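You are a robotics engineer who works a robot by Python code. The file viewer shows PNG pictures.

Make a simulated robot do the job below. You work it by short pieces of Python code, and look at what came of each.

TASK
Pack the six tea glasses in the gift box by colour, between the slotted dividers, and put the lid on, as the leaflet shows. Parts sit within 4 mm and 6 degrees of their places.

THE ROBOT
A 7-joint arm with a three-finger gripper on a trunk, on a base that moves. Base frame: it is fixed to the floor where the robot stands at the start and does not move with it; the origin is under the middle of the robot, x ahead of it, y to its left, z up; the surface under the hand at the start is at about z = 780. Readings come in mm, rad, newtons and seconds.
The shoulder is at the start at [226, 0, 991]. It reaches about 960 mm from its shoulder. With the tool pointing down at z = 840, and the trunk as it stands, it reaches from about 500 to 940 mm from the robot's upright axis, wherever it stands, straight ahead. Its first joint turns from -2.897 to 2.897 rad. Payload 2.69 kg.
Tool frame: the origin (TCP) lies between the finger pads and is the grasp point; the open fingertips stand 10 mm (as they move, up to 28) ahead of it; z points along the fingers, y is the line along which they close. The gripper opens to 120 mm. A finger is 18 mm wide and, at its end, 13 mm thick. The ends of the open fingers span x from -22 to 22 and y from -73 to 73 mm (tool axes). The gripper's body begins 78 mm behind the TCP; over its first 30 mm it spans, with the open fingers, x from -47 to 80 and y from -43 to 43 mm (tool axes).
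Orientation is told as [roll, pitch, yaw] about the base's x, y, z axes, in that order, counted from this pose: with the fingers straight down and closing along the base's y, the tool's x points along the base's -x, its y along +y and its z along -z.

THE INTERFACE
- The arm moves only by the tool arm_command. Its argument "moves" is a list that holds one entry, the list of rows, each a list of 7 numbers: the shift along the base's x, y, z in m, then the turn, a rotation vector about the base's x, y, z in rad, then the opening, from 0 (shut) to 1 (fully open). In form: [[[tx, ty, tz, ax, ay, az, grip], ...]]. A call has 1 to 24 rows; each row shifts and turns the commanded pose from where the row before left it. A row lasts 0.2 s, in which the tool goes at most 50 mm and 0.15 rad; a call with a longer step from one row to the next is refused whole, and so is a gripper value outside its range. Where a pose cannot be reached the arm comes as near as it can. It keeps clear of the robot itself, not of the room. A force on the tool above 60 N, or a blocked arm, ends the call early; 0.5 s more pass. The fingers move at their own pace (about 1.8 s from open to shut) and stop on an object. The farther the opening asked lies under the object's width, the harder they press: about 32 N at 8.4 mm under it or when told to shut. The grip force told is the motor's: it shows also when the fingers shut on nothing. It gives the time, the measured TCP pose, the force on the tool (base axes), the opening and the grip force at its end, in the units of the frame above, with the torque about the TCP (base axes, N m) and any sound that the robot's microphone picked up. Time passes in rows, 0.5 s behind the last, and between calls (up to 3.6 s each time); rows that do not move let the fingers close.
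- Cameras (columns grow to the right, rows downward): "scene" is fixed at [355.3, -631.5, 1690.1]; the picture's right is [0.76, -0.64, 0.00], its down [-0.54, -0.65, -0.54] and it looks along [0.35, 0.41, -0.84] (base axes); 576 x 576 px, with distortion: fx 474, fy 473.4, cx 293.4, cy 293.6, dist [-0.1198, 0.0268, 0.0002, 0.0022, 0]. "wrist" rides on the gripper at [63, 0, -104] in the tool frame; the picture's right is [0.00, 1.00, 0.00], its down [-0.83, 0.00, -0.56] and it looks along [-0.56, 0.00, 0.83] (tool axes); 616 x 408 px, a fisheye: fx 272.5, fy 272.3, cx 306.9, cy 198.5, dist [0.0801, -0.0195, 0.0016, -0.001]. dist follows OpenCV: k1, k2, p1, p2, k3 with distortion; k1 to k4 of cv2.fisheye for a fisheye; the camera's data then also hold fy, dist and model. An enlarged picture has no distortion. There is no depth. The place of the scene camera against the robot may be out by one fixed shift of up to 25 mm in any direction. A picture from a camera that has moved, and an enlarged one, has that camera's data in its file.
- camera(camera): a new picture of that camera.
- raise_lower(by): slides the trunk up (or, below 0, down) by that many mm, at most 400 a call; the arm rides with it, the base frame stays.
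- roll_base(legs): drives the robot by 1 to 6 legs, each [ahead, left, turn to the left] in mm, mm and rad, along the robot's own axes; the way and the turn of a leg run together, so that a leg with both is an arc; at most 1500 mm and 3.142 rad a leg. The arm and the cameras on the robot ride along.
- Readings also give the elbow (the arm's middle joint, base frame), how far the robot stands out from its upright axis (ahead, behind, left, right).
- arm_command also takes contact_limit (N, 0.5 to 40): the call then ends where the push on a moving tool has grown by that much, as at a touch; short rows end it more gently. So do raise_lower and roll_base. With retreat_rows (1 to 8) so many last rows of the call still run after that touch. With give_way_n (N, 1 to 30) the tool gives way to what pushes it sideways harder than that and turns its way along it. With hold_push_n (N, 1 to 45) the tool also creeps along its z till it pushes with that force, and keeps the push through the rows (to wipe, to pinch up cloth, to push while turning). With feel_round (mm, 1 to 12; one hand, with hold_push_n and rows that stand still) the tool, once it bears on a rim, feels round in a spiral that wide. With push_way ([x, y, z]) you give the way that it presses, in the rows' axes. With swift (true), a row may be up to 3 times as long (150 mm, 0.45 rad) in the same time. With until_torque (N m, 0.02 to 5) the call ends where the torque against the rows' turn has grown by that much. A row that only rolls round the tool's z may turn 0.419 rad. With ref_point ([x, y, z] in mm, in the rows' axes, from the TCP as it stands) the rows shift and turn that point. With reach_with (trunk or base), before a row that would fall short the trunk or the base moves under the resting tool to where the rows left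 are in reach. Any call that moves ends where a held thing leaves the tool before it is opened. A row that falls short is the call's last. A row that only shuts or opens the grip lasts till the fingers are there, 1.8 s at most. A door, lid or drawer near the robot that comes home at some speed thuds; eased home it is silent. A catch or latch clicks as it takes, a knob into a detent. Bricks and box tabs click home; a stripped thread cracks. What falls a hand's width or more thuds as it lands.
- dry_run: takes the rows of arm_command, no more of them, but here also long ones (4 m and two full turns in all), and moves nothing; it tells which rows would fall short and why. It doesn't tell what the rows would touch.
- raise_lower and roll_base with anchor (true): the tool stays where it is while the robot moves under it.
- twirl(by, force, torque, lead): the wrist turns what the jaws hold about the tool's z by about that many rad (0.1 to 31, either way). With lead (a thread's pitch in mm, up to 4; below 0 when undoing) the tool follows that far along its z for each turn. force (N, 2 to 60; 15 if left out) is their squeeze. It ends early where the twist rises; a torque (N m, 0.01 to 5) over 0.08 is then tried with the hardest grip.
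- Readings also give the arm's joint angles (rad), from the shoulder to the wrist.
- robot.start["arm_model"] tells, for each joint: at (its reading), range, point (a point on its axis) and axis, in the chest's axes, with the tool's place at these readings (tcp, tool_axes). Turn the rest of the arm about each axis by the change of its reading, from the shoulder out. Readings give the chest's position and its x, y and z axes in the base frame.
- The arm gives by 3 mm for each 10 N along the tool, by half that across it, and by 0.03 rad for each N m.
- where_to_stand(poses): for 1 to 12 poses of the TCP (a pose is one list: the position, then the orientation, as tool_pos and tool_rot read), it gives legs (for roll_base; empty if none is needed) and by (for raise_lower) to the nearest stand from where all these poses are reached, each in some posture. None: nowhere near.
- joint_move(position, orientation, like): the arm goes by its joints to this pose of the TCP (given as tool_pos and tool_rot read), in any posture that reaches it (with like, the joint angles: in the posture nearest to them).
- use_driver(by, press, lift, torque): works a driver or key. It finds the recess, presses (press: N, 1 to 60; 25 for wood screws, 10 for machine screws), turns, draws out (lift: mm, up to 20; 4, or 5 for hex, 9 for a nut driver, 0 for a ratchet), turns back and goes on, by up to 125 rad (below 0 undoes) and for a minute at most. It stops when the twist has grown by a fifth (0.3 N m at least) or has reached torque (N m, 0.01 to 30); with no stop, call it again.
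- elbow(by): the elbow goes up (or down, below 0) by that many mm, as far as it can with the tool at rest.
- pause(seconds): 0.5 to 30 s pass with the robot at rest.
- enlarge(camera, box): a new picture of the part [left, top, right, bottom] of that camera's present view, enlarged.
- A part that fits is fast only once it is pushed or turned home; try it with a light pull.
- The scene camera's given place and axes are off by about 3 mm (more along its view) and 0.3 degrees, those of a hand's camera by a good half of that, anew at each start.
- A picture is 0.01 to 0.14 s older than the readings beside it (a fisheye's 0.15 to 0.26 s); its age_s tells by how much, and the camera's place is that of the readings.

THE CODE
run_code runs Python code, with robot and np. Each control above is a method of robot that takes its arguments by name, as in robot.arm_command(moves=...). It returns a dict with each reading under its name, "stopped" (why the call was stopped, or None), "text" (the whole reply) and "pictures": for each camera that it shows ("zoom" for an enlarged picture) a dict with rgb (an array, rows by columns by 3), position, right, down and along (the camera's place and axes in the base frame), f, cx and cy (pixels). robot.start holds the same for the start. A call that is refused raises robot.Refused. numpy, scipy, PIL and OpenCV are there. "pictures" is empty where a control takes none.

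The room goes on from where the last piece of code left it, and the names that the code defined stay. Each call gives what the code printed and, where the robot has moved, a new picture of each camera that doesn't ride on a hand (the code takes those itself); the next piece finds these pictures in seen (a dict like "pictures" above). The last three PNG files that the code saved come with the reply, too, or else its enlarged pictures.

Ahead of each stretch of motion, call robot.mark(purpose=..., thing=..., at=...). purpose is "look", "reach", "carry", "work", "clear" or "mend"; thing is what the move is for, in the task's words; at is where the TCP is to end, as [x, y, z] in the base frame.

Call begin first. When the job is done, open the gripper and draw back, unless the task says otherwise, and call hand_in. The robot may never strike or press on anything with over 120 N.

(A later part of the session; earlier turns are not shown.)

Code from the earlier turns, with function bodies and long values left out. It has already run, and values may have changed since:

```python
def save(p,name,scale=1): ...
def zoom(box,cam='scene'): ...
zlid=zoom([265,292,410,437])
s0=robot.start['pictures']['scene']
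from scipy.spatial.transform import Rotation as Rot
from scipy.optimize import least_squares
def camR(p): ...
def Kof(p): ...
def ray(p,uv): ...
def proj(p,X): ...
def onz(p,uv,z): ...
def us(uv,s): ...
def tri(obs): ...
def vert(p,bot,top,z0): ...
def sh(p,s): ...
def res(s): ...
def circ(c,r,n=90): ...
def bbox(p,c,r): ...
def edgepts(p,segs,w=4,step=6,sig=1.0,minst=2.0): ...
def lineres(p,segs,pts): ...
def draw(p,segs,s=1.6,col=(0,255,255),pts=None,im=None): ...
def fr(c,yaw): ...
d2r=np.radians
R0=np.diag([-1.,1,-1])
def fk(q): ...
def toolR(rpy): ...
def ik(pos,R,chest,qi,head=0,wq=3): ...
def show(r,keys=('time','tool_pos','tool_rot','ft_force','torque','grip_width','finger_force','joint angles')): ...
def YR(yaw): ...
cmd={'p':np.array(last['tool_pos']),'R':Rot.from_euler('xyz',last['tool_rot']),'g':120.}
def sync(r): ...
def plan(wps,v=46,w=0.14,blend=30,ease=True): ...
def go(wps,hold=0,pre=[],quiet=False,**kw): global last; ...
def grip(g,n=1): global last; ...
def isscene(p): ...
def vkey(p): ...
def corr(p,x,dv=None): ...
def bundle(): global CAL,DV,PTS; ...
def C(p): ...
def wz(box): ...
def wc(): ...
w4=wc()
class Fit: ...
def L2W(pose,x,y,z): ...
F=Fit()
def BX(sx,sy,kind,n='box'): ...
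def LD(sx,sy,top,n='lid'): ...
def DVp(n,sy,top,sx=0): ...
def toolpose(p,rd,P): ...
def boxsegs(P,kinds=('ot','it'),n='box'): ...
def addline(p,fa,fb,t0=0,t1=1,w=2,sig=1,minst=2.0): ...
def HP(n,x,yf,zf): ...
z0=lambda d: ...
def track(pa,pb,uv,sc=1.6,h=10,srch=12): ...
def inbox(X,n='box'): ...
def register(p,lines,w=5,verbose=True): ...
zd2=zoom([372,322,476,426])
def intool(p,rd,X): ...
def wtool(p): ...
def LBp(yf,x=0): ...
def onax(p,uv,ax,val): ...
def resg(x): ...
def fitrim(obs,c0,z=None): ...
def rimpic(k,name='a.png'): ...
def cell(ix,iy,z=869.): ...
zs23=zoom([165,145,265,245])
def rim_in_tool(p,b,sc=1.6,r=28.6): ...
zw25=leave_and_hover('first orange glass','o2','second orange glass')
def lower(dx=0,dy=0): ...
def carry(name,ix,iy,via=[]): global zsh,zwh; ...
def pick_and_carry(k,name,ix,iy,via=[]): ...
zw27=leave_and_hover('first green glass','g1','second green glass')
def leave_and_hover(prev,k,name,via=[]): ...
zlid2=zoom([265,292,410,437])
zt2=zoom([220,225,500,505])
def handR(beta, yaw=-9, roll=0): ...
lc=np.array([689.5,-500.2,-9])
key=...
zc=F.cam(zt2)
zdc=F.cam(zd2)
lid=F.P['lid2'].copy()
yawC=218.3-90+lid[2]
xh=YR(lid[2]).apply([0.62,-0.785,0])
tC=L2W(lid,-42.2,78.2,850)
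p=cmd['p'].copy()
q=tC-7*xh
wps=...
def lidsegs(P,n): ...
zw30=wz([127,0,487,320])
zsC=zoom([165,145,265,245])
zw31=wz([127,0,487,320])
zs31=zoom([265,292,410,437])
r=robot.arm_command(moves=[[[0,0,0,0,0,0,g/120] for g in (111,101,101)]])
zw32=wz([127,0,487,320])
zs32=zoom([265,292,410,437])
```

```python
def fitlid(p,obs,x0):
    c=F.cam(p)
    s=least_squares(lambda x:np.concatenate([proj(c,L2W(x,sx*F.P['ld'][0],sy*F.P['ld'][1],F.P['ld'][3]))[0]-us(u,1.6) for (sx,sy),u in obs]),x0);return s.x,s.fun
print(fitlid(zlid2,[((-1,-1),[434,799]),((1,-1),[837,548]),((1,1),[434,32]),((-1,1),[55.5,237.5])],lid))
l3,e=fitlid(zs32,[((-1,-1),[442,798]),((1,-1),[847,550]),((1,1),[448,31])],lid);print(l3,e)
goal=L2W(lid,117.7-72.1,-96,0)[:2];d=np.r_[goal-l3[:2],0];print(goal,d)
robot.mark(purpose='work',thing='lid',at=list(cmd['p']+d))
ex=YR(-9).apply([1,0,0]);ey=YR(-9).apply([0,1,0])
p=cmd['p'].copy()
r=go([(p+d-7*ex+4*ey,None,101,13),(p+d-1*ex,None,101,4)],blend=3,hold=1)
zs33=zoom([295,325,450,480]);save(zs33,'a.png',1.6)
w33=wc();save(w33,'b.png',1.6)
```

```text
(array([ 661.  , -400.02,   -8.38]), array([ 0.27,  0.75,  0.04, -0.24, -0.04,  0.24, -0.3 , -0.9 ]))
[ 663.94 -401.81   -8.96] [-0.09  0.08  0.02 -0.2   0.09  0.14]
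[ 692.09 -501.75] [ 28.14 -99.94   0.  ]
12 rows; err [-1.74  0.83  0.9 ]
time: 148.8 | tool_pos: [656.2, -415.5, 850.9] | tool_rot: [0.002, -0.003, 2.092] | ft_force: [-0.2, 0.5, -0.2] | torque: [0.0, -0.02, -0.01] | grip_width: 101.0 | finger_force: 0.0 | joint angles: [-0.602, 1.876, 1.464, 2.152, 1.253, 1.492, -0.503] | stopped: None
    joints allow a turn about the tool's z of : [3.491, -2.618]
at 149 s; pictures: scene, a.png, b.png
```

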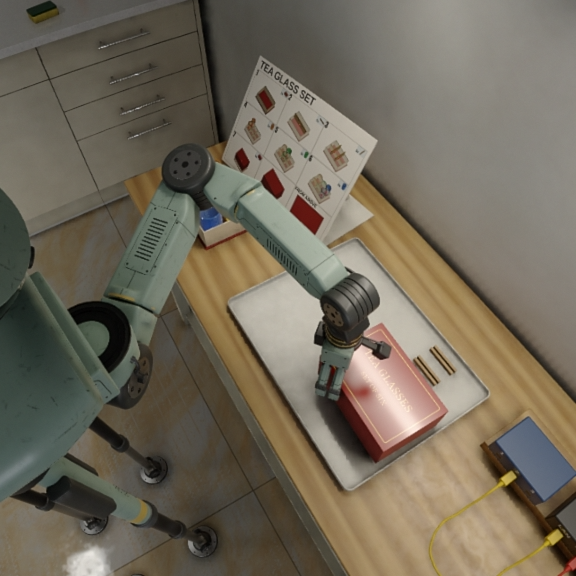

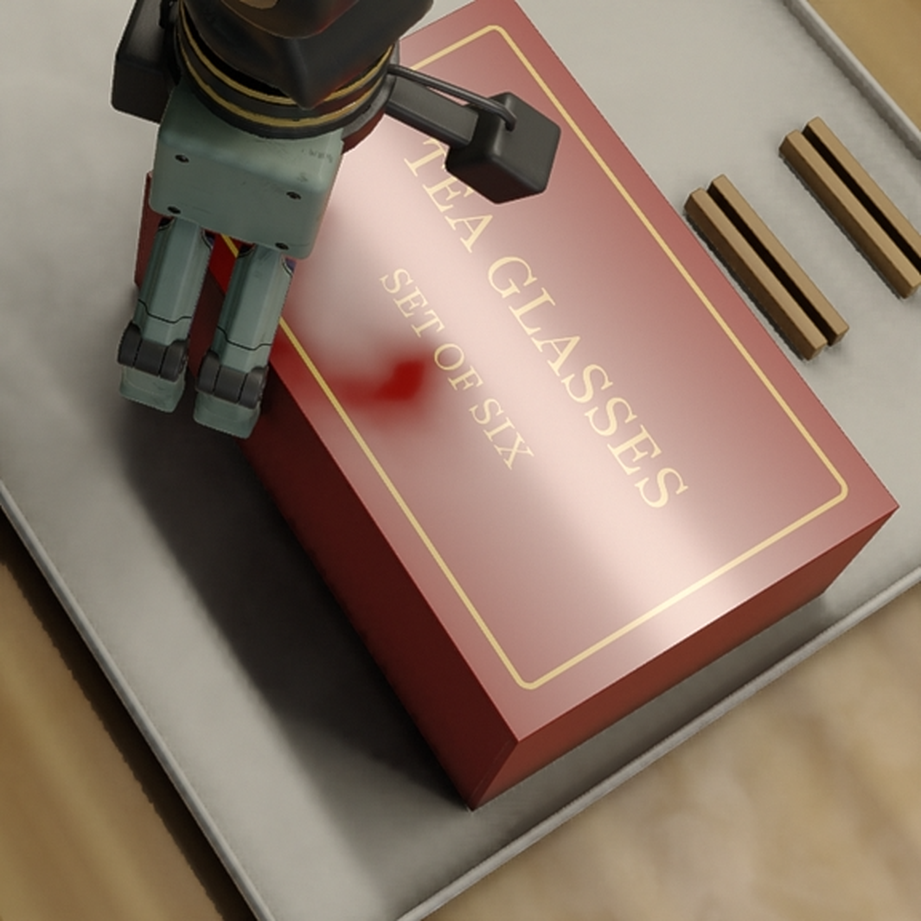

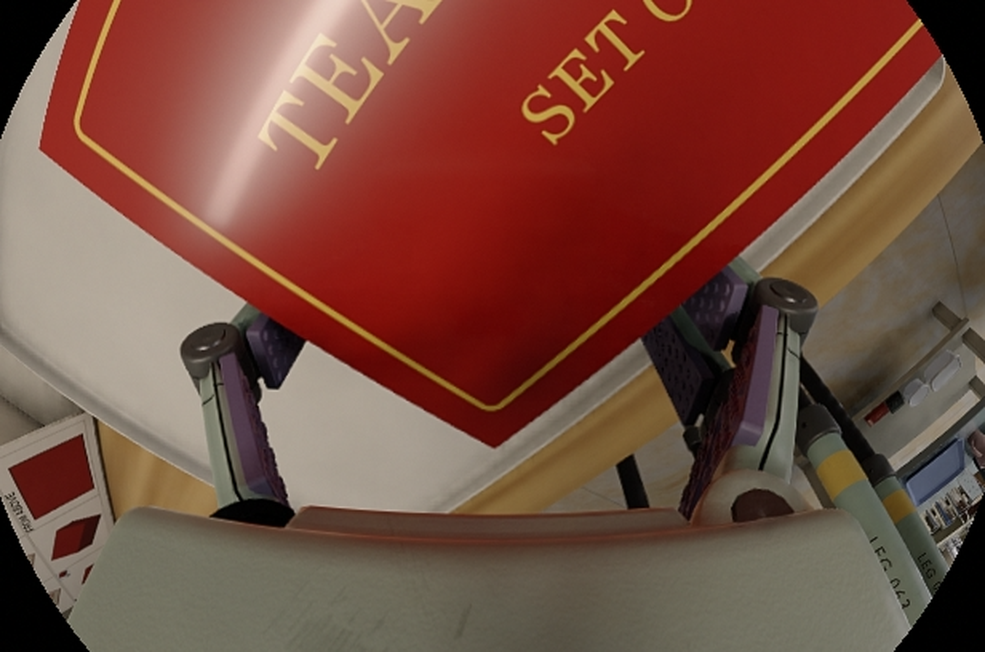

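```python
l4,e=fitlid(zs33,[((-1,-1),[518,740]),((1,-1),[899,509]),((-1,1),[147,174])],l3);print(l4,e,inbox([*l4[:2],0],'lid2'))
zz=wz([500,130,616,330]);cz=corr(zz,F.P['cal'])
segs=[(np.array([x,-550,0.]),np.array([x,200,0.])) for x in (-220,-420,-620)]
save(draw(cz,segs),'a.png')
save(draw(corr(w33,F.P['cal']),segs),'b.png')
print('cabinet foot',onz(F.cam(s0),[[50,226],[130,195]],0))
save(draw(corr(w4,F.P['cal']),[(np.array([x,0,0.]),np.array([x,750,0.])) for x in (300,0,-350)]+[(np.array([300,750,0.]),np.array([-350,750,0.]))]),'c.png')
```

```text
[ 690.24 -501.95  -10.67] [-0.34  1.24 -0.02 -0.9   0.41 -0.5 ] [ 43.8  -96.47   0.  ]
cabinet foot [[ 396.11 1233.26    0.  ]
 [ 801.15 1150.15    0.  ]]
at 149 s; pictures: a.png, b.png, c.png
```

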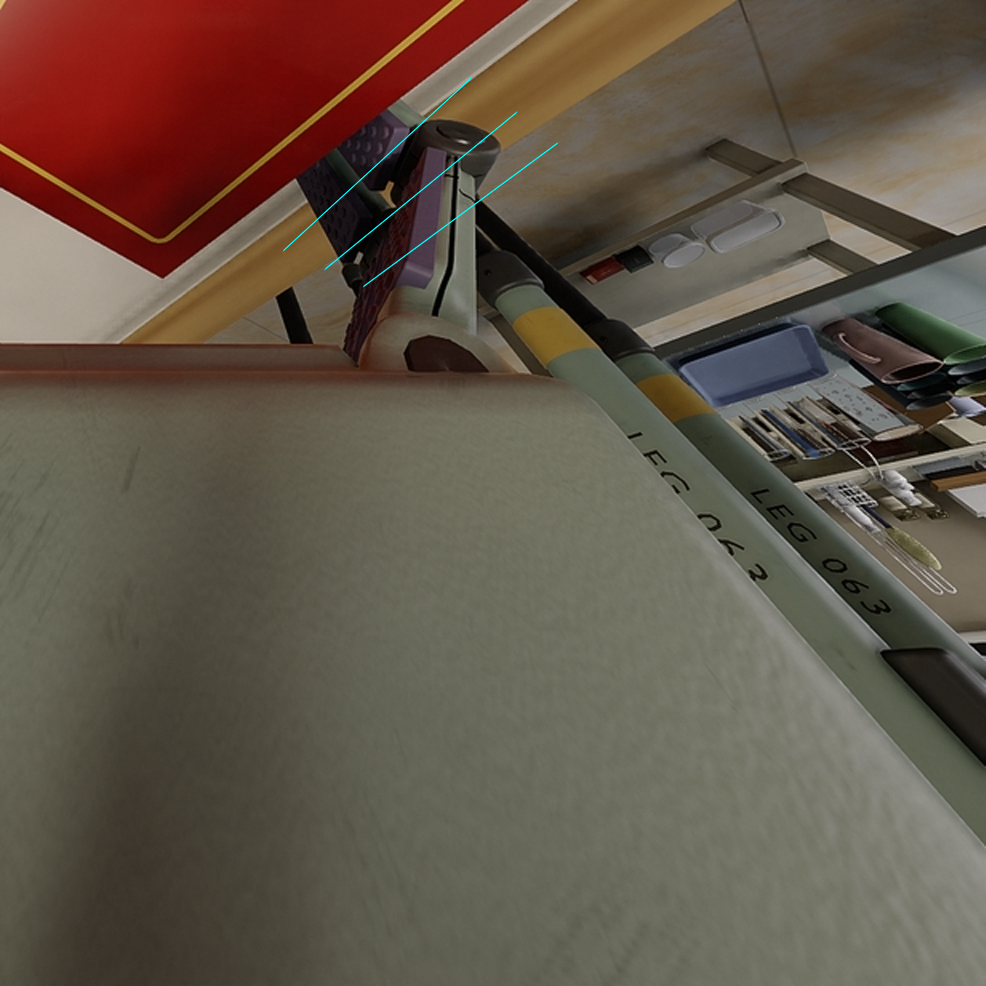

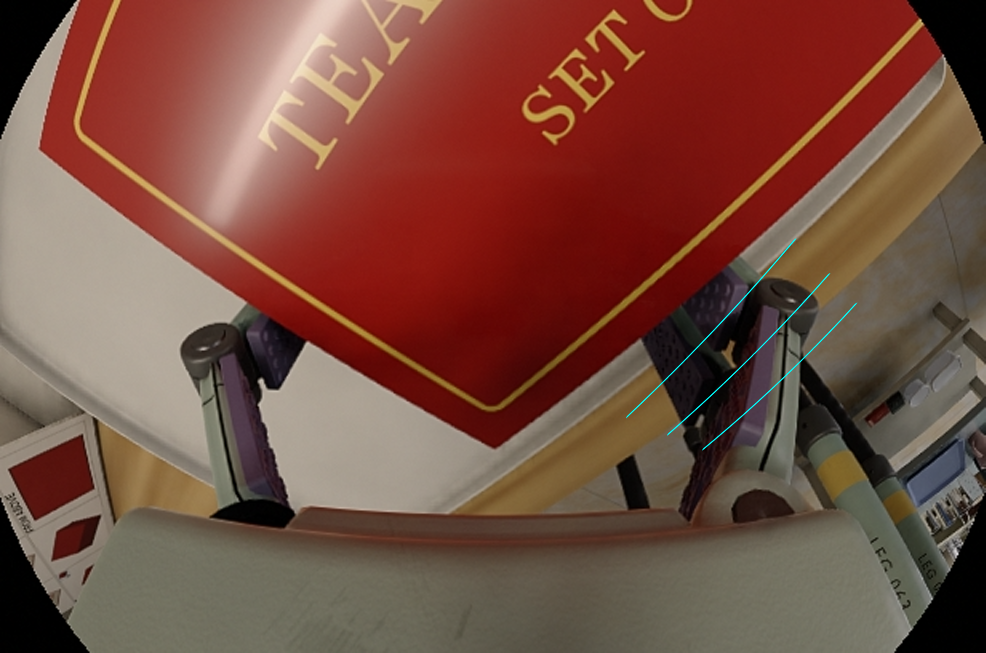

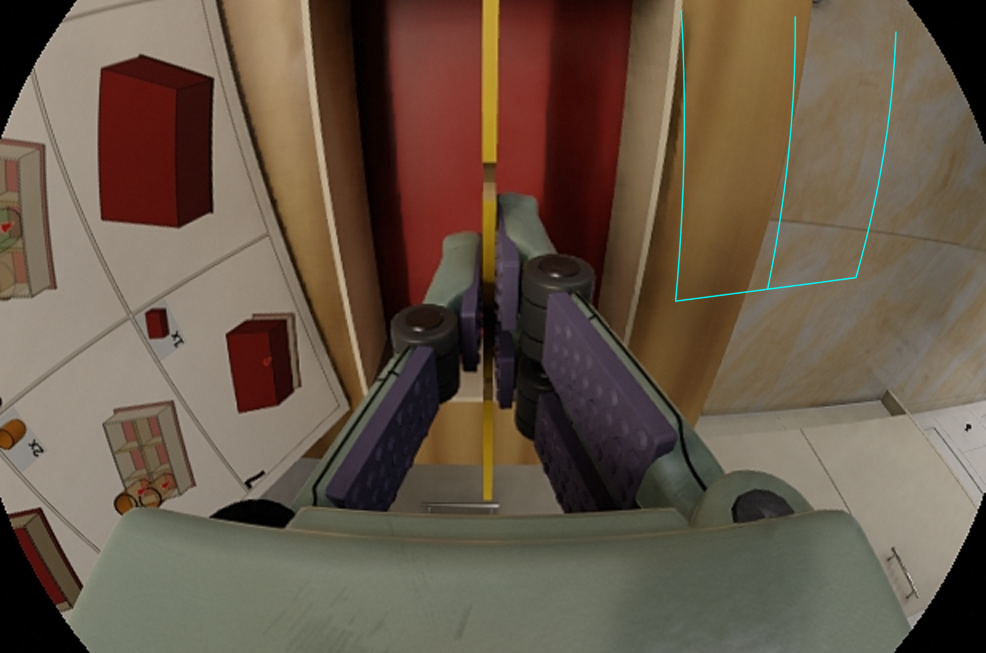

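```python
def tip(w): return 28-(71.7-np.sqrt(71.7**2-(w/2-12.5)**2))
ZF=784.2;HH=10.;LW=144.2;LH=89.8
O=L2W(lid,117.7,-100.5,ZF);ez=np.array([0,0,1.])
def U2W(uv): return O+ex*uv[0]+ez*uv[1]
def W2U(X): d=np.array(X)-O;return np.array([d@ex,d@ez,d@ey])
def lidB(th):
    t=d2r(th);n=np.array([np.cos(t),-np.sin(t)]);e=np.array([np.sin(t),np.cos(t)]);return np.array([-HH*np.tan(t),0])-LW*n,n,e
def axes(be): b=d2r(be);return np.array([np.cos(b),-np.sin(b)]),np.array([np.sin(b),np.cos(b)])
def scoop(th,be,sQ,w=96,back=0):
    B,n,e=lidB(th);zt_,up=axes(be);al=d2r(be-th)
    Q=B+sQ*e+n*(min(0,13*np.sin(al))-back)
    return Q-(13+w/2)*up-tip(w)*zt_
SC=[(0,70,62,8),(0,70,63,0),(4,62,66,0),(8,54,69,0),(12,46,72,0),(16,38,75,0),(20,31,78,0),(24,24,82,0),(26,21,86,0)]
for th,be,s_,bk in SC:
    c=scoop(th,be,s_,back=bk);zt_,up=axes(be);B,n,e=lidB(th);lo=c+tip(96)*zt_-48*up
    print(th,be,'tcp',c,'low tip back',lo-13*up,'knuckle low',lo-13.5*up-48*zt_-[0,8],'low pad tip vs B (n,e)',np.array([(lo-B)@n,(lo-B)@e]))
t0=U2W(scoop(*SC[0][:3],back=8))
robot.mark(purpose='reach',thing='lid',at=list(t0))
r=robot.roll_base(legs=[[-160,62,0]]);last=r;print(r['text']);sync(r)
zs34=zoom([295,315,460,480]);save(zs34,'a.png',1.6)
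zsC=zoom([165,145,265,245]);save(zsC,'b.png',1.6)
```

```text
0 70 tcp [-215.88   58.61] low tip back [-266.84   20.27] knuckle low [-283.73   57.21] low pad tip vs B (n,e) [-110.43   24.72]
0 70 tcp [-207.88   59.61] low tip back [-258.84   21.27] knuckle low [-275.73   58.21] low pad tip vs B (n,e) [-102.43   25.72]
4 62 tcp [-202.53   63.68] low tip back [-247.66   18.62] knuckle low [-270.64   52.77] low pad tip vs B (n,e) [-92.44   8.24]
8 54 tcp [-194.88   67.59] low tip back [-233.3    16.69] knuckle low [-261.92   47.23] low pad tip vs B (n,e) [-78.41  -6.72]
12 46 tcp [-185.     71.41] low tip back [-215.96   15.66] knuckle low [-249.67   41.84] low pad tip vs B (n,e) [-60.95 -18.37]
16 38 tcp [-173.02   75.22] low tip back [-195.92   15.7 ] knuckle low [-234.05   36.86] low pad tip vs B (n,e) [-40.83 -26.06]
20 31 tcp [-159.82   79.91] low tip back [-175.3    18.04] knuckle low [-216.7    34.33] low pad tip vs B (n,e) [-20.8 -29. ]
24 24 tcp [-144.63   85.4 ] low tip back [-152.46   22.11] knuckle low [-196.51   33.18] low pad tip vs B (n,e) [  0. -27.]
26 21 tcp [-137.02   90.72] low tip back [-141.52   27.11] knuckle low [-186.51   35.84] low pad tip vs B (n,e) [  8.37 -22.59]
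time: 150.5
tool_pos: [495.9, -353.0, 849.0]
tool_rot: [0.0, -0.001, 2.092]
ft_force: [0.4, -0.3, 0.0]
torque: [-0.01, 0.0, -0.02]
grip_width: 101.0
finger_force: 0.1
joint angles: [-0.604, 1.876, 1.463, 2.154, 1.255, 1.491, -0.503]
elbow: [456.7, 4.5, 1101.8]
trunk travel left (down, up): [-569.0, 44.0]
robot x, y, heading: [-69.0, -159.7, 0.006]
stands out: [632.0, 306.0, 306.0, 306.0]
chest position: [55.8, -160.4, 991.7]
chest axes: [[1.0, 0.0014, 0.0002], [-0.0014, 1.0, 0.0], [-0.0002, 0.0, 1.0]]
at 151 s; pictures: scene, a.png, b.png
```

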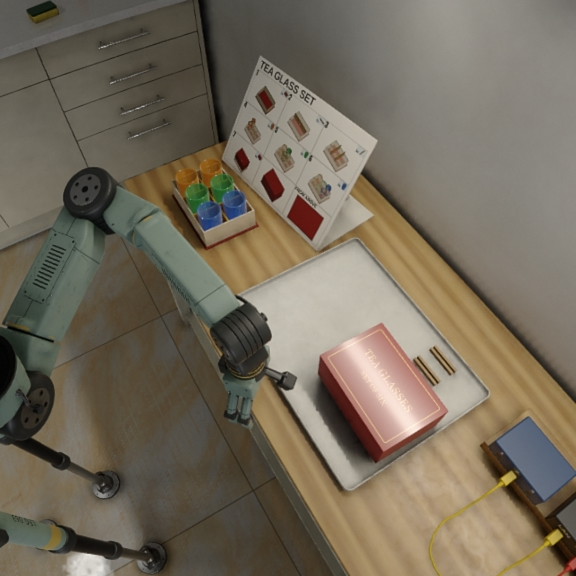

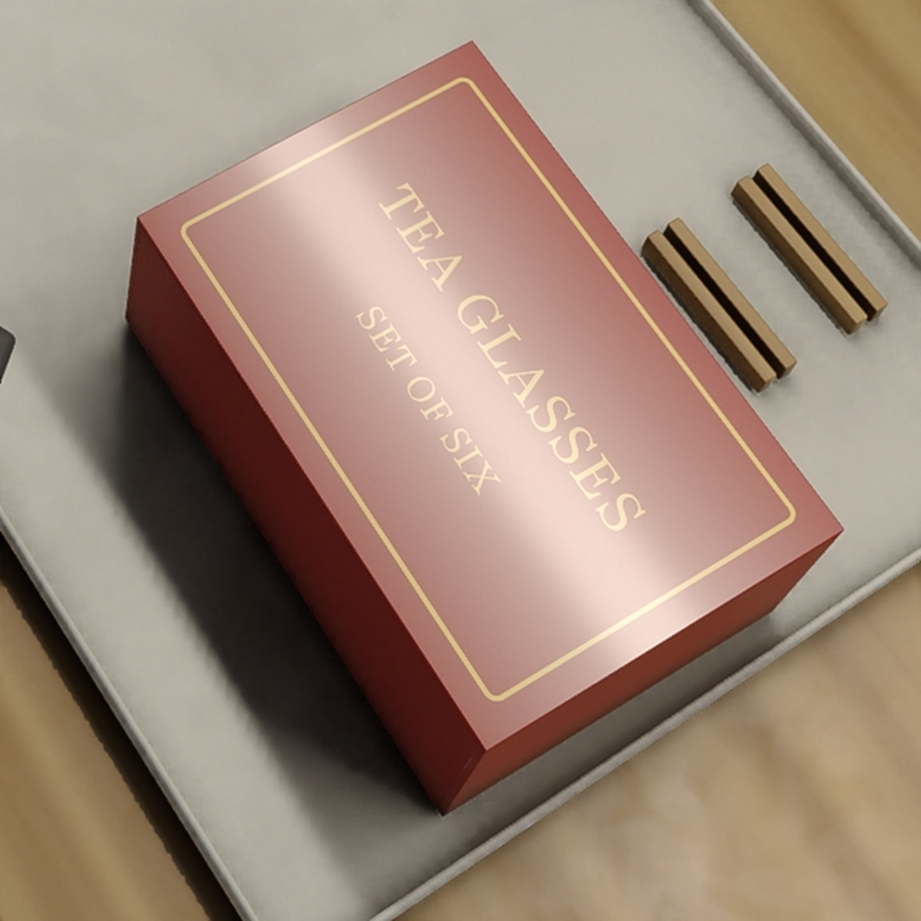

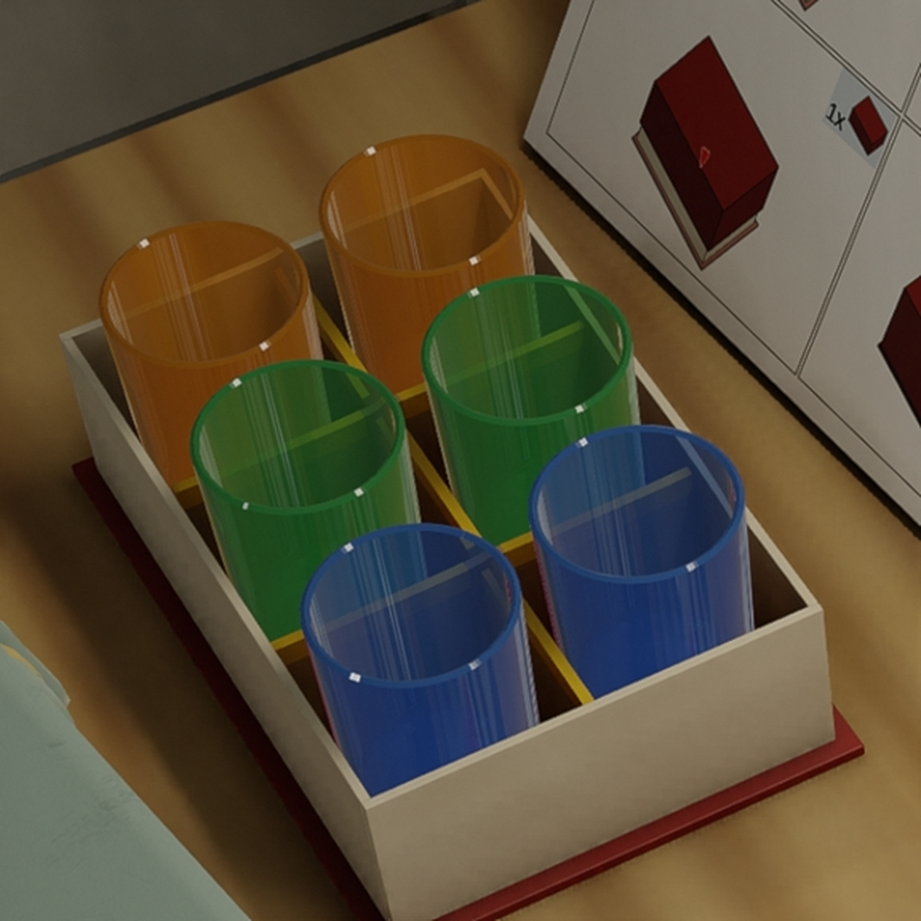

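```python
cC=F.cam(zsC)
for nm,b,(ix,iy) in (('o far',[319,134,527,277],(1,1)),('o near',[99,220,311,368],(-1,1)),('g far',[421,275,634,425],(1,0)),('g near',[190,359,407,515],(-1,0)),('b far',[529,425,746,583],(1,-1)),('b near',[301,522,523,687],(-1,-1))):
    c,e=fitrim([(cC,us(b,1.6),.4)],cell(ix,iy)[:2]);print(nm,inbox([*c,0],'box2')[:2]-[33.5*ix,66.9*iy],e)
print('dividers',inbox(onz(F.cam(zs23),us([[174,488],[587,321],[273,644],[694,467],[288,266]],1.6),834),'box2'))
print('rim corner',tri([(zc,us([404,858],1.6)),(corr(zw25,F.P['cal']),us([507,333],1.2))]),tri([(zc,us([36,247],1.6)),(corr(zw27,F.P['cal']),us([362,491],1.2))]))
SC=[(0,74,63,8),(0,73,64,0),(4,66,67,0),(8,59,70,0),(12,51,73,0),(16,42,76,0),(20,33,79,0),(24,25,82,0),(26,21,85,0)]
for th,be,s_,bk in SC:
    c=scoop(th,be,s_,back=bk);zt_,up=axes(be);lo=c+tip(96)*zt_-48*up
    print(th,be,'low tip back',lo-13*up)
W_=[(U2W(scoop(th,be,s_,back=bk)),handR(be),96) for th,be,s_,bk in SC]
more=[(U2W([-130,110]),handR(21),96),(U2W([-120,105]),handR(33),96),(U2W([-150,170]),handR(8),96)]
rows,_=plan(W_+more,v=200,w=.2,blend=0);print(len(rows),robot.dry_run(moves=[rows])['text'])
```

```text
o far [ 0.69 -0.04] [ 0.14 -0.06 -0.14  0.07]
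o near [ 0.55 -0.95] [ 0.13 -0.03 -0.13  0.03]
g far [0.58 0.68] [ 0.12 -0.14 -0.12  0.14]
g near [-0.19  2.87] [ 0.13  0.02 -0.13 -0.01]
b far [0.16 0.86] [-0.06 -0.19  0.06  0.18]
b near [-0.11 -0.78] [ 0.01 -0.02 -0.01  0.02]
dividers [[-63.23  33.78 834.  ]
 [ 64.83  33.31 834.  ]
 [-63.73 -33.03 834.  ]
 [ 64.55 -33.22 834.  ]
 [  0.73  97.58 834.  ]]
rim corner (array([ 521.99, -592.88,  783.81]), [np.float64(2.3146067332316718), np.float64(2.314606733231973)]) (array([ 598.6 , -130.11,  796.22]), [np.float64(1.5757498769640819), np.float64(1.5757498769641205)])
0 74 low tip back [-269.47   29.37]
0 73 low tip back [-260.87   28.33]
4 66 low tip back [-251.33   27.27]
8 59 low tip back [-239.03   26.55]
12 51 low tip back [-222.81   24.61]
16 42 low tip back [-202.17   22.14]
20 33 low tip back [-178.57   21.24]
24 25 low tip back [-154.39   22.99]
26 21 low tip back [-141.96   26.21]
13 every row is in reach
at 151 s; pictures: scene
```

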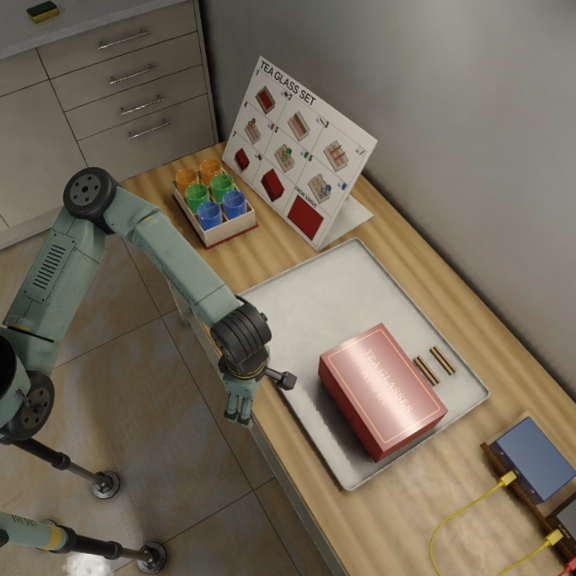

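```python
cmd['p']=np.array([496.2,-353.2,849.7]);cmd['R']=YR(yawC)
t0=W_[0][0]
r=go([(t0-12*ex+[0,0,2],handR(75),96,35),(t0,handR(74),96,8)],blend=8,hold=1)
def poseU(r):
    R=toolR(r['tool_rot']);return W2U(r['tool_pos']),np.degrees(np.arcsin(-R[2,2])),np.degrees(np.arctan2(R[0,0],-R[1,0])),np.degrees(np.arcsin(R[2,0]))
print(poseU(r))
zs35=zoom([295,315,460,480]);save(zs35,'a.png',1.6)
w35=wc();save(w35,'b.png',1.6)
```

```text
9 rows; err [ 0.06 -0.41  0.14]
time: 152.4 | tool_pos: [549.5, -483.4, 848.4] | tool_rot: [-0.277, 0.003, 1.413] | ft_force: [-0.8, 0.7, 0.0] | torque: [0.0, 0.01, -0.03] | grip_width: 94.8 | finger_force: 0.1 | joint angles: [-0.243, 1.894, 1.569, 1.951, 1.548, 1.443, 0.005] | stopped: None
    joints allow a turn about the tool's z of : [2.967, -2.967]
(array([-215.84,   64.2 ,   -0.4 ]), np.float64(74.12816223200525), np.float64(-9.04106354801467), np.float64(0.17188733853924812))
at 152 s; pictures: scene, a.png, b.png
```

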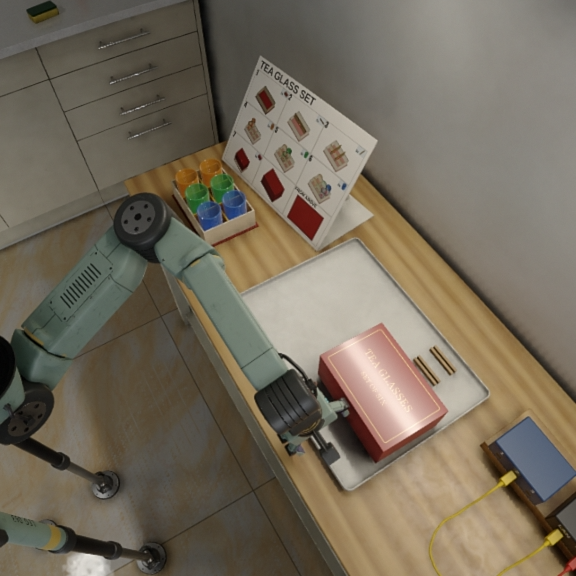

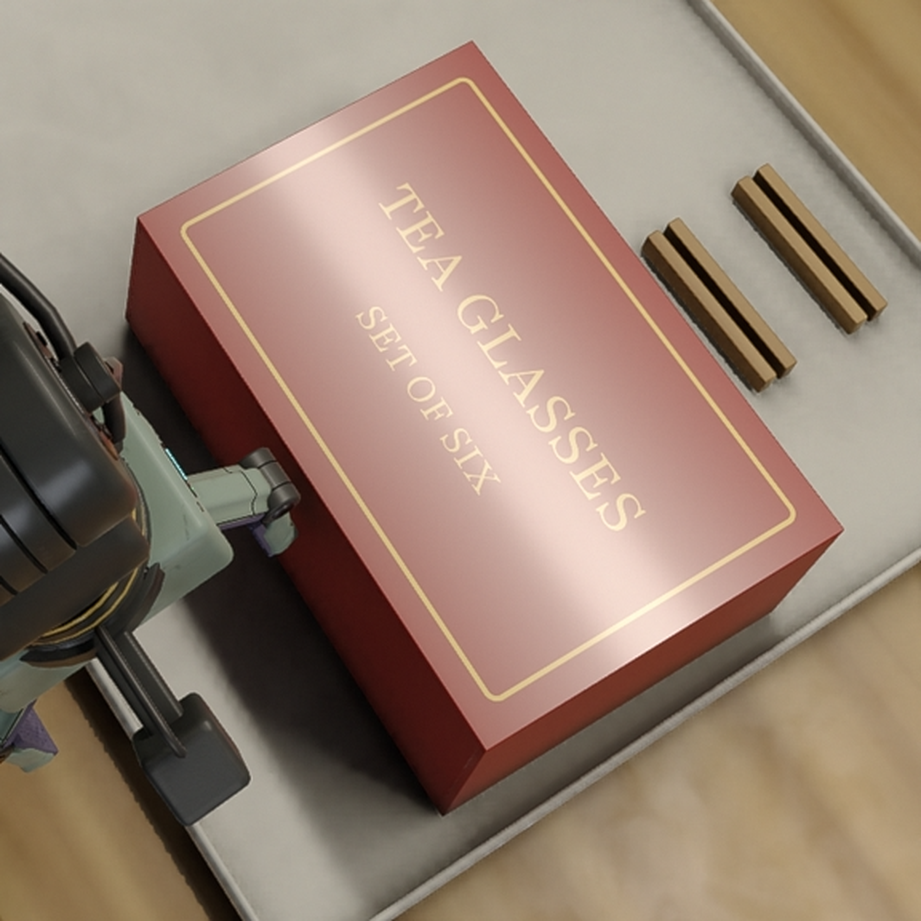

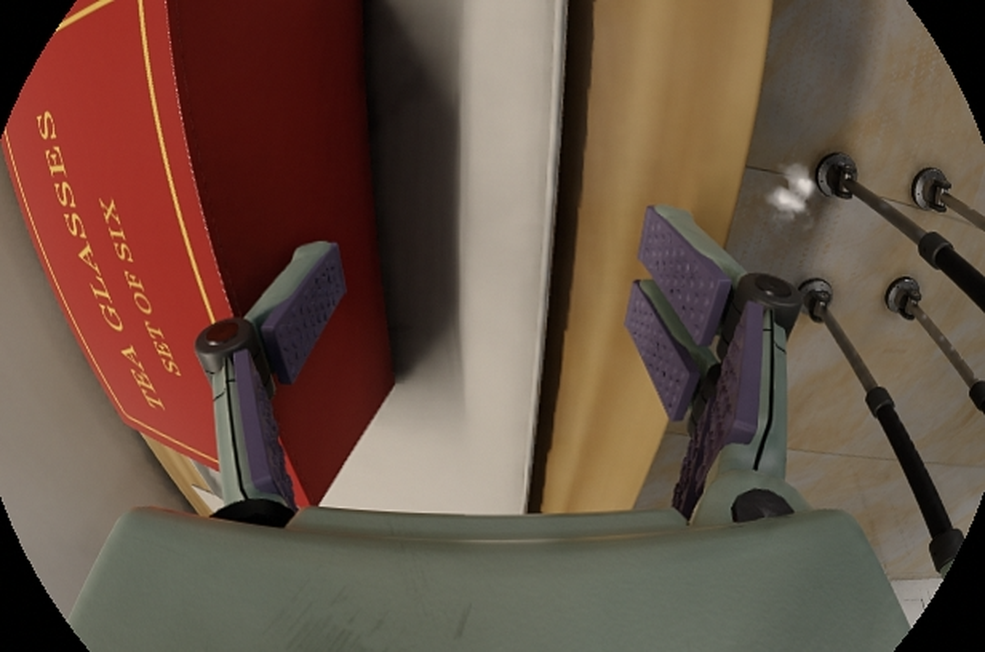

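```python
robot.mark(purpose='work',thing='lid',at=list(W_[-1][0]))
r=go(W_[1:5],v=4,w=.045,blend=0,hold=1)
print(poseU(r))
def lid3(th,du=0,dy=4,yaw=0):
    B,n,e=lidB(th);pts={}
    for sx in (0,1):
        for sy in (-1,1):
            for t in (0,1): pts[sx,sy,t]=O+YR(yaw).apply(U2W(B+sx*LW*n+t*LH*e)-O+ey*sy*105.5)+ex*du+ey*dy
    return pts
def segs3(pts): return [(pts[a],pts[b]) for a in pts for b in pts if a<b and sum(i!=j for i,j in zip(a,b))==1]
zs36=zoom([295,315,460,480]);save(draw(F.cam(zs36),segs3(lid3(12))),'a.png')
w36=wc();save(draw(corr(w36,F.P['cal']),segs3(lid3(12))),'b.png')
```

```text
13 rows; err [ 1.46 -1.   -0.05]
time: 155.2 | tool_pos: [579.4, -488.5, 861.6] | tool_rot: [-0.679, -0.001, 1.414] | ft_force: [-0.5, -0.3, -0.5] | torque: [0.01, -0.01, 0.02] | grip_width: 94.8 | finger_force: 0.1 | joint angles: [-0.236, 1.861, 1.587, 2.11, 2.0, 1.524, -0.195] | stopped: None
    joints allow a turn about the tool's z of : [3.316, -3.142]
(array([-185.51,   77.4 ,   -0.76]), np.float64(51.09613021177603), np.float64(-8.983767768501593), np.float64(-0.0572957795130811))
at 155 s; pictures: scene, a.png, b.png
```

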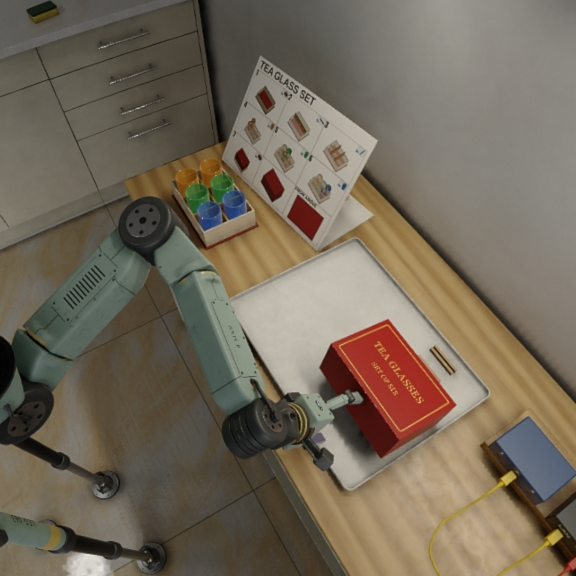

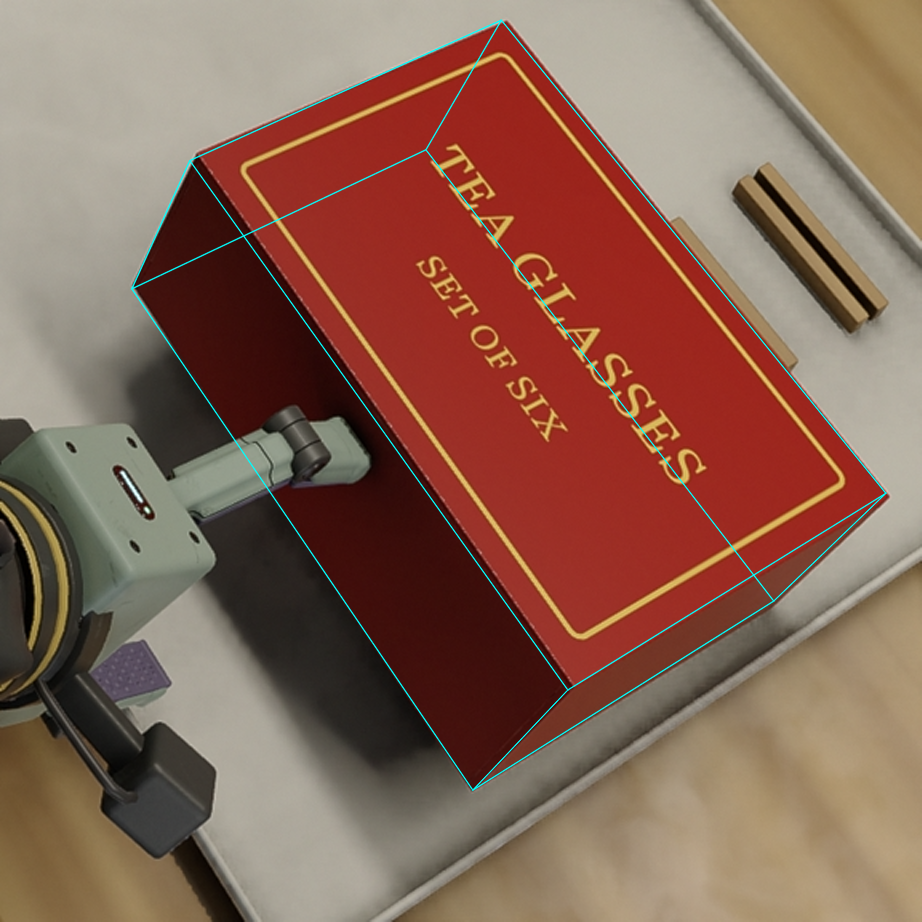

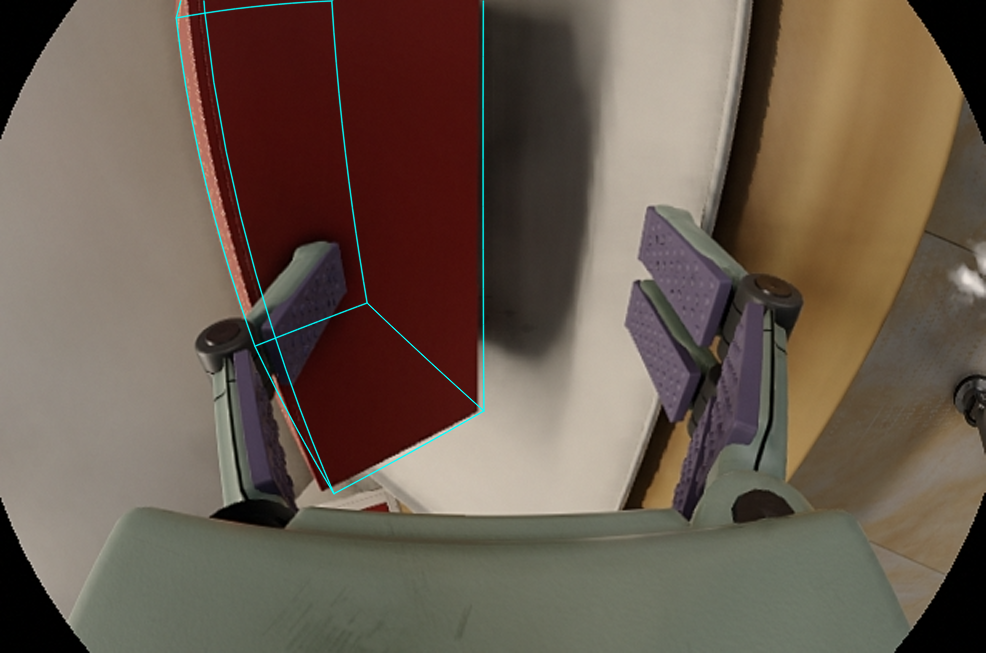

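```python
r=go(W_[5:],v=5,w=.05,blend=0,hold=1)
print(poseU(r))
zs37=zoom([305,305,475,475]);save(draw(F.cam(zs37),segs3(lid3(26))),'a.png')
w37=wc();save(draw(corr(w37,F.P['cal']),segs3(lid3(26))),'b.png')
zw37=wz([127,0,487,320]);save(zw37,'c.png',1.6)
```

```text
14 rows; err [ 0.42 -0.83  0.58]
time: 158.2 | tool_pos: [627.4, -496.1, 874.6] | tool_rot: [-1.208, -0.003, 1.416] | ft_force: [0.6, 0.0, -0.3] | torque: [-0.01, -0.07, 0.03] | grip_width: 94.8 | finger_force: 0.0 | joint angles: [-0.152, 1.901, 1.854, 2.176, 2.592, 1.618, -0.463] | stopped: None
    joints allow a turn about the tool's z of : [3.665, -2.793]
(array([-136.91,   90.4 ,   -0.75]), np.float64(20.786600475978148), np.float64(-8.869176209475436), np.float64(-0.17188733853924335))
at 158 s; pictures: scene, a.png, b.png, c.png
```

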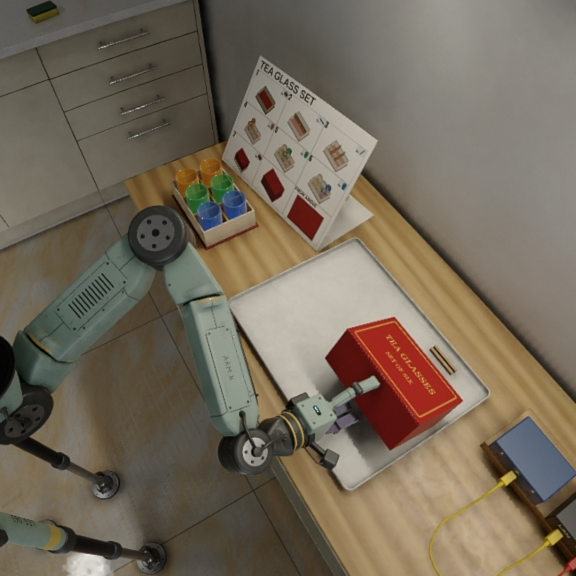

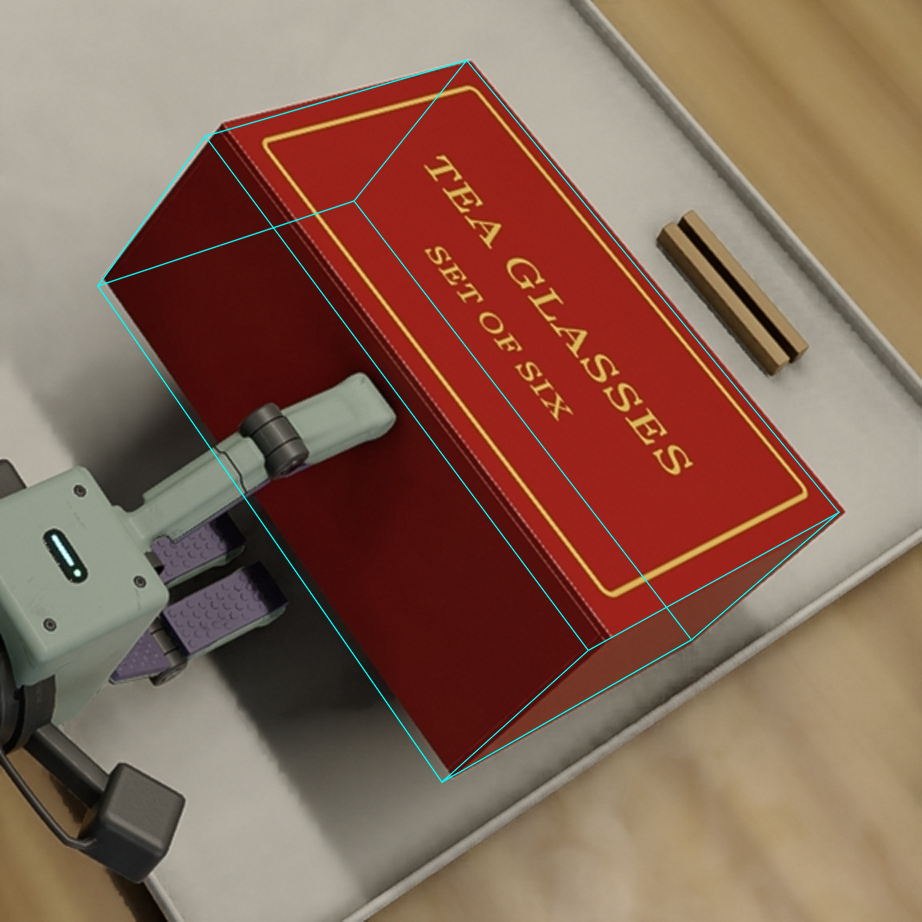

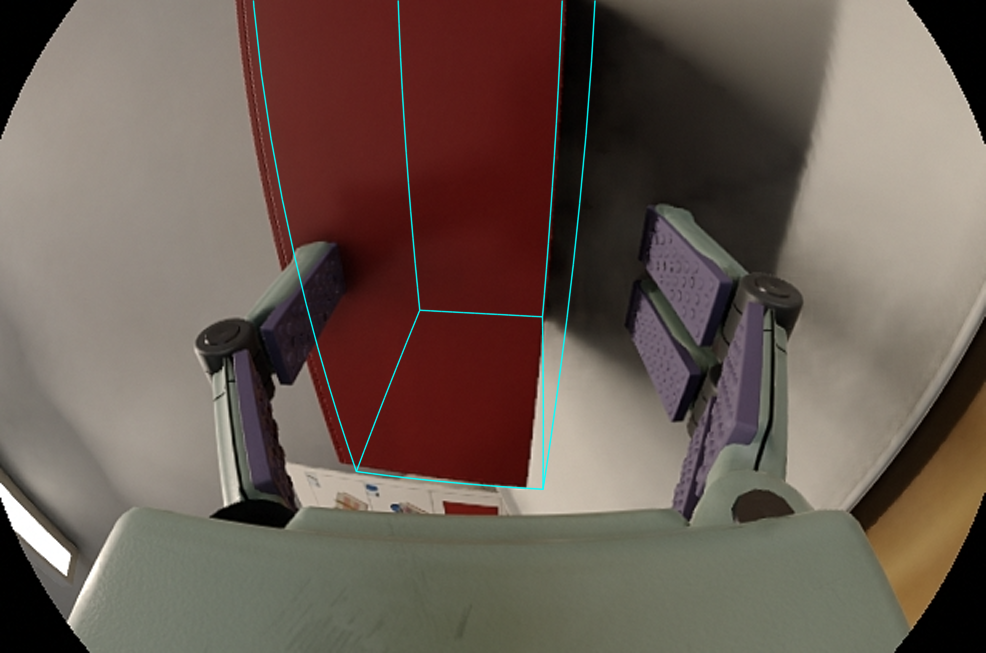

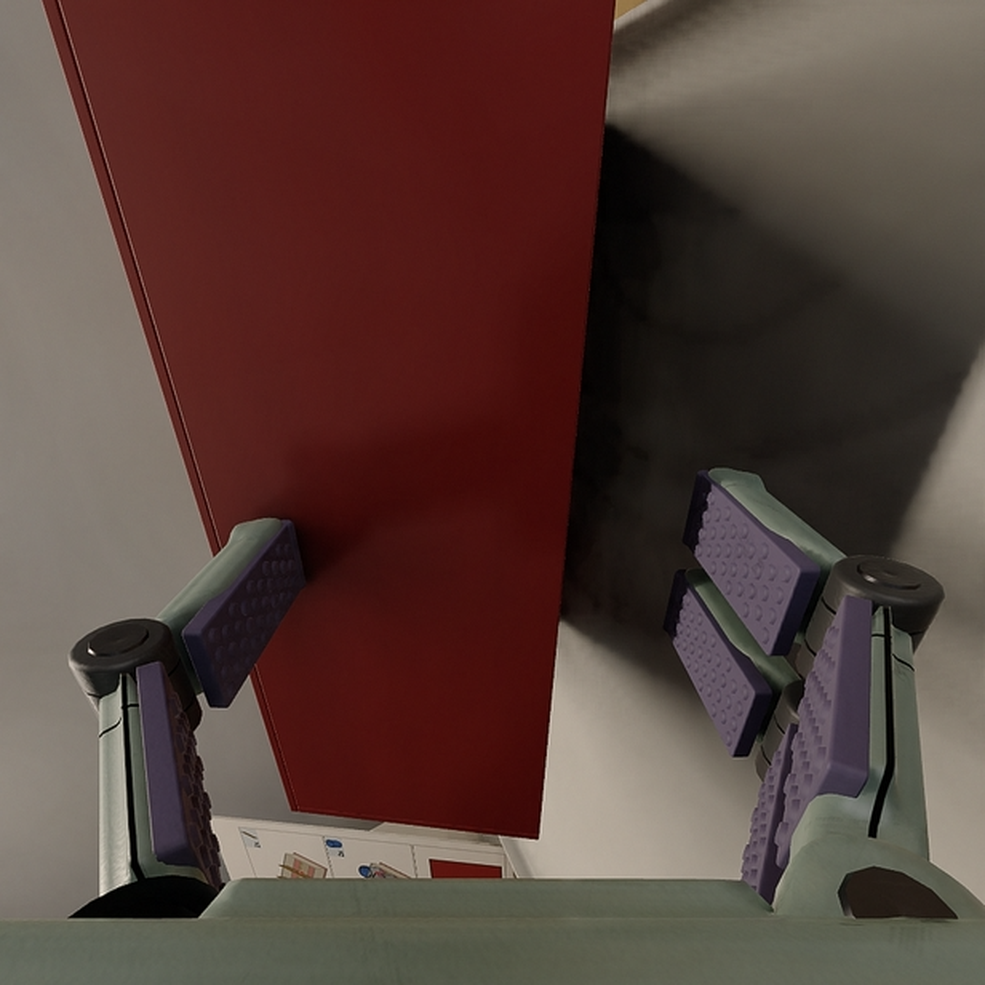

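```python
def LP(n,sx,sy,t):
    def fn(P):
        h=P[n];return h[:3]+Rot.from_euler('xyz',[h[4],h[5],h[3]],degrees=True).apply([sx*2*P['ld'][0],sy*P['ld'][1],t*(P['ld'][3]-P['ld'][2])])
    return fn
B,n,e=lidB(29)
F.par('T1',np.r_[U2W(B)+4*ey,-9,0,29],[9,9,9,3,1,5])
for u,a in (([222,123],(0,1,1)),([471,60],(1,1,1)),([844,512],(1,-1,1)),([609,637],(0,-1,1)),([451,777],(0,-1,0)),([104,279],(0,1,0))): F.pt(zs37,u,LP('T1',*a))
for u,a in (([539,838],(0,1,0)),([291,810],(0,1,1))): F.pt(zw37,u,LP('T1',*a))
F.solve(free=['T1',vkey(zw37)],verbose=False)
addline(zw37,LP('T1',0,-1,0),LP('T1',0,1,0),.05,1,w=3,minst=1);addline(zw37,LP('T1',0,-1,1),LP('T1',0,1,1),.05,1,w=3)
F.extra.append(lambda P:np.array([LP('T1',1,s_,0)(P)[2]-P['ld'][2] for s_ in(-1,1)])/1.0)
F.solve(free=['T1',vkey(zw37)])
def lid_in_tool(n,p):
    cw=F.cam(p);ct=wtool(p);Rw=camR(cw);Rt=camR(ct)
    f=lambda X:ct['position']+Rt.T@(Rw@(X-cw['position']))
    return {k:f(LP(n,*k)(F.P)) for k in ((0,-1,0),(0,0,0),(0,1,0),(0,0,1),(1,0,0))}
print(lid_in_tool('T1',zw37));print(W2U(LP('T1',1,0,0)(F.P)),W2U(LP('T1',0,0,0)(F.P)))
zf=wz([380,110,480,210]);save(np.clip(zf['rgb']*1.8,0,255).astype(np.uint8),'a.png',1.6)
zf2=zoom([328,398,364,434]);save(np.clip(zf2['rgb']*1.5,0,255).astype(np.uint8),'b.png',1.6)
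```

```text
cost 73.4 n 503 outliers []
T1 [ 631.92 -493.26  854.79   -8.83    0.14   28.87] +- [0.28 0.23 0.51 0.12 0.12 0.19]
view [ 0.95  1.34 -0.21  0.31 -1.09 -1.18] +- [0.41 0.68 0.43 1.32 1.49 1.42]
{(0, -1, 0): array([104.06,  17.12,  10.27]), (0, 0, 0): array([-1.54, 17.01, 10.33]), (0, 1, 0): array([-107.15,   16.91,   10.4 ]), (0, 0, 1): array([ -1.44, -71.89,  22.78]), (1, 0, 0): array([ -1.47,  37.02, 153.24])}
[-6.53  0.92  3.13] [-132.9    70.59    2.76]
at 158 s; pictures: a.png, b.png
```

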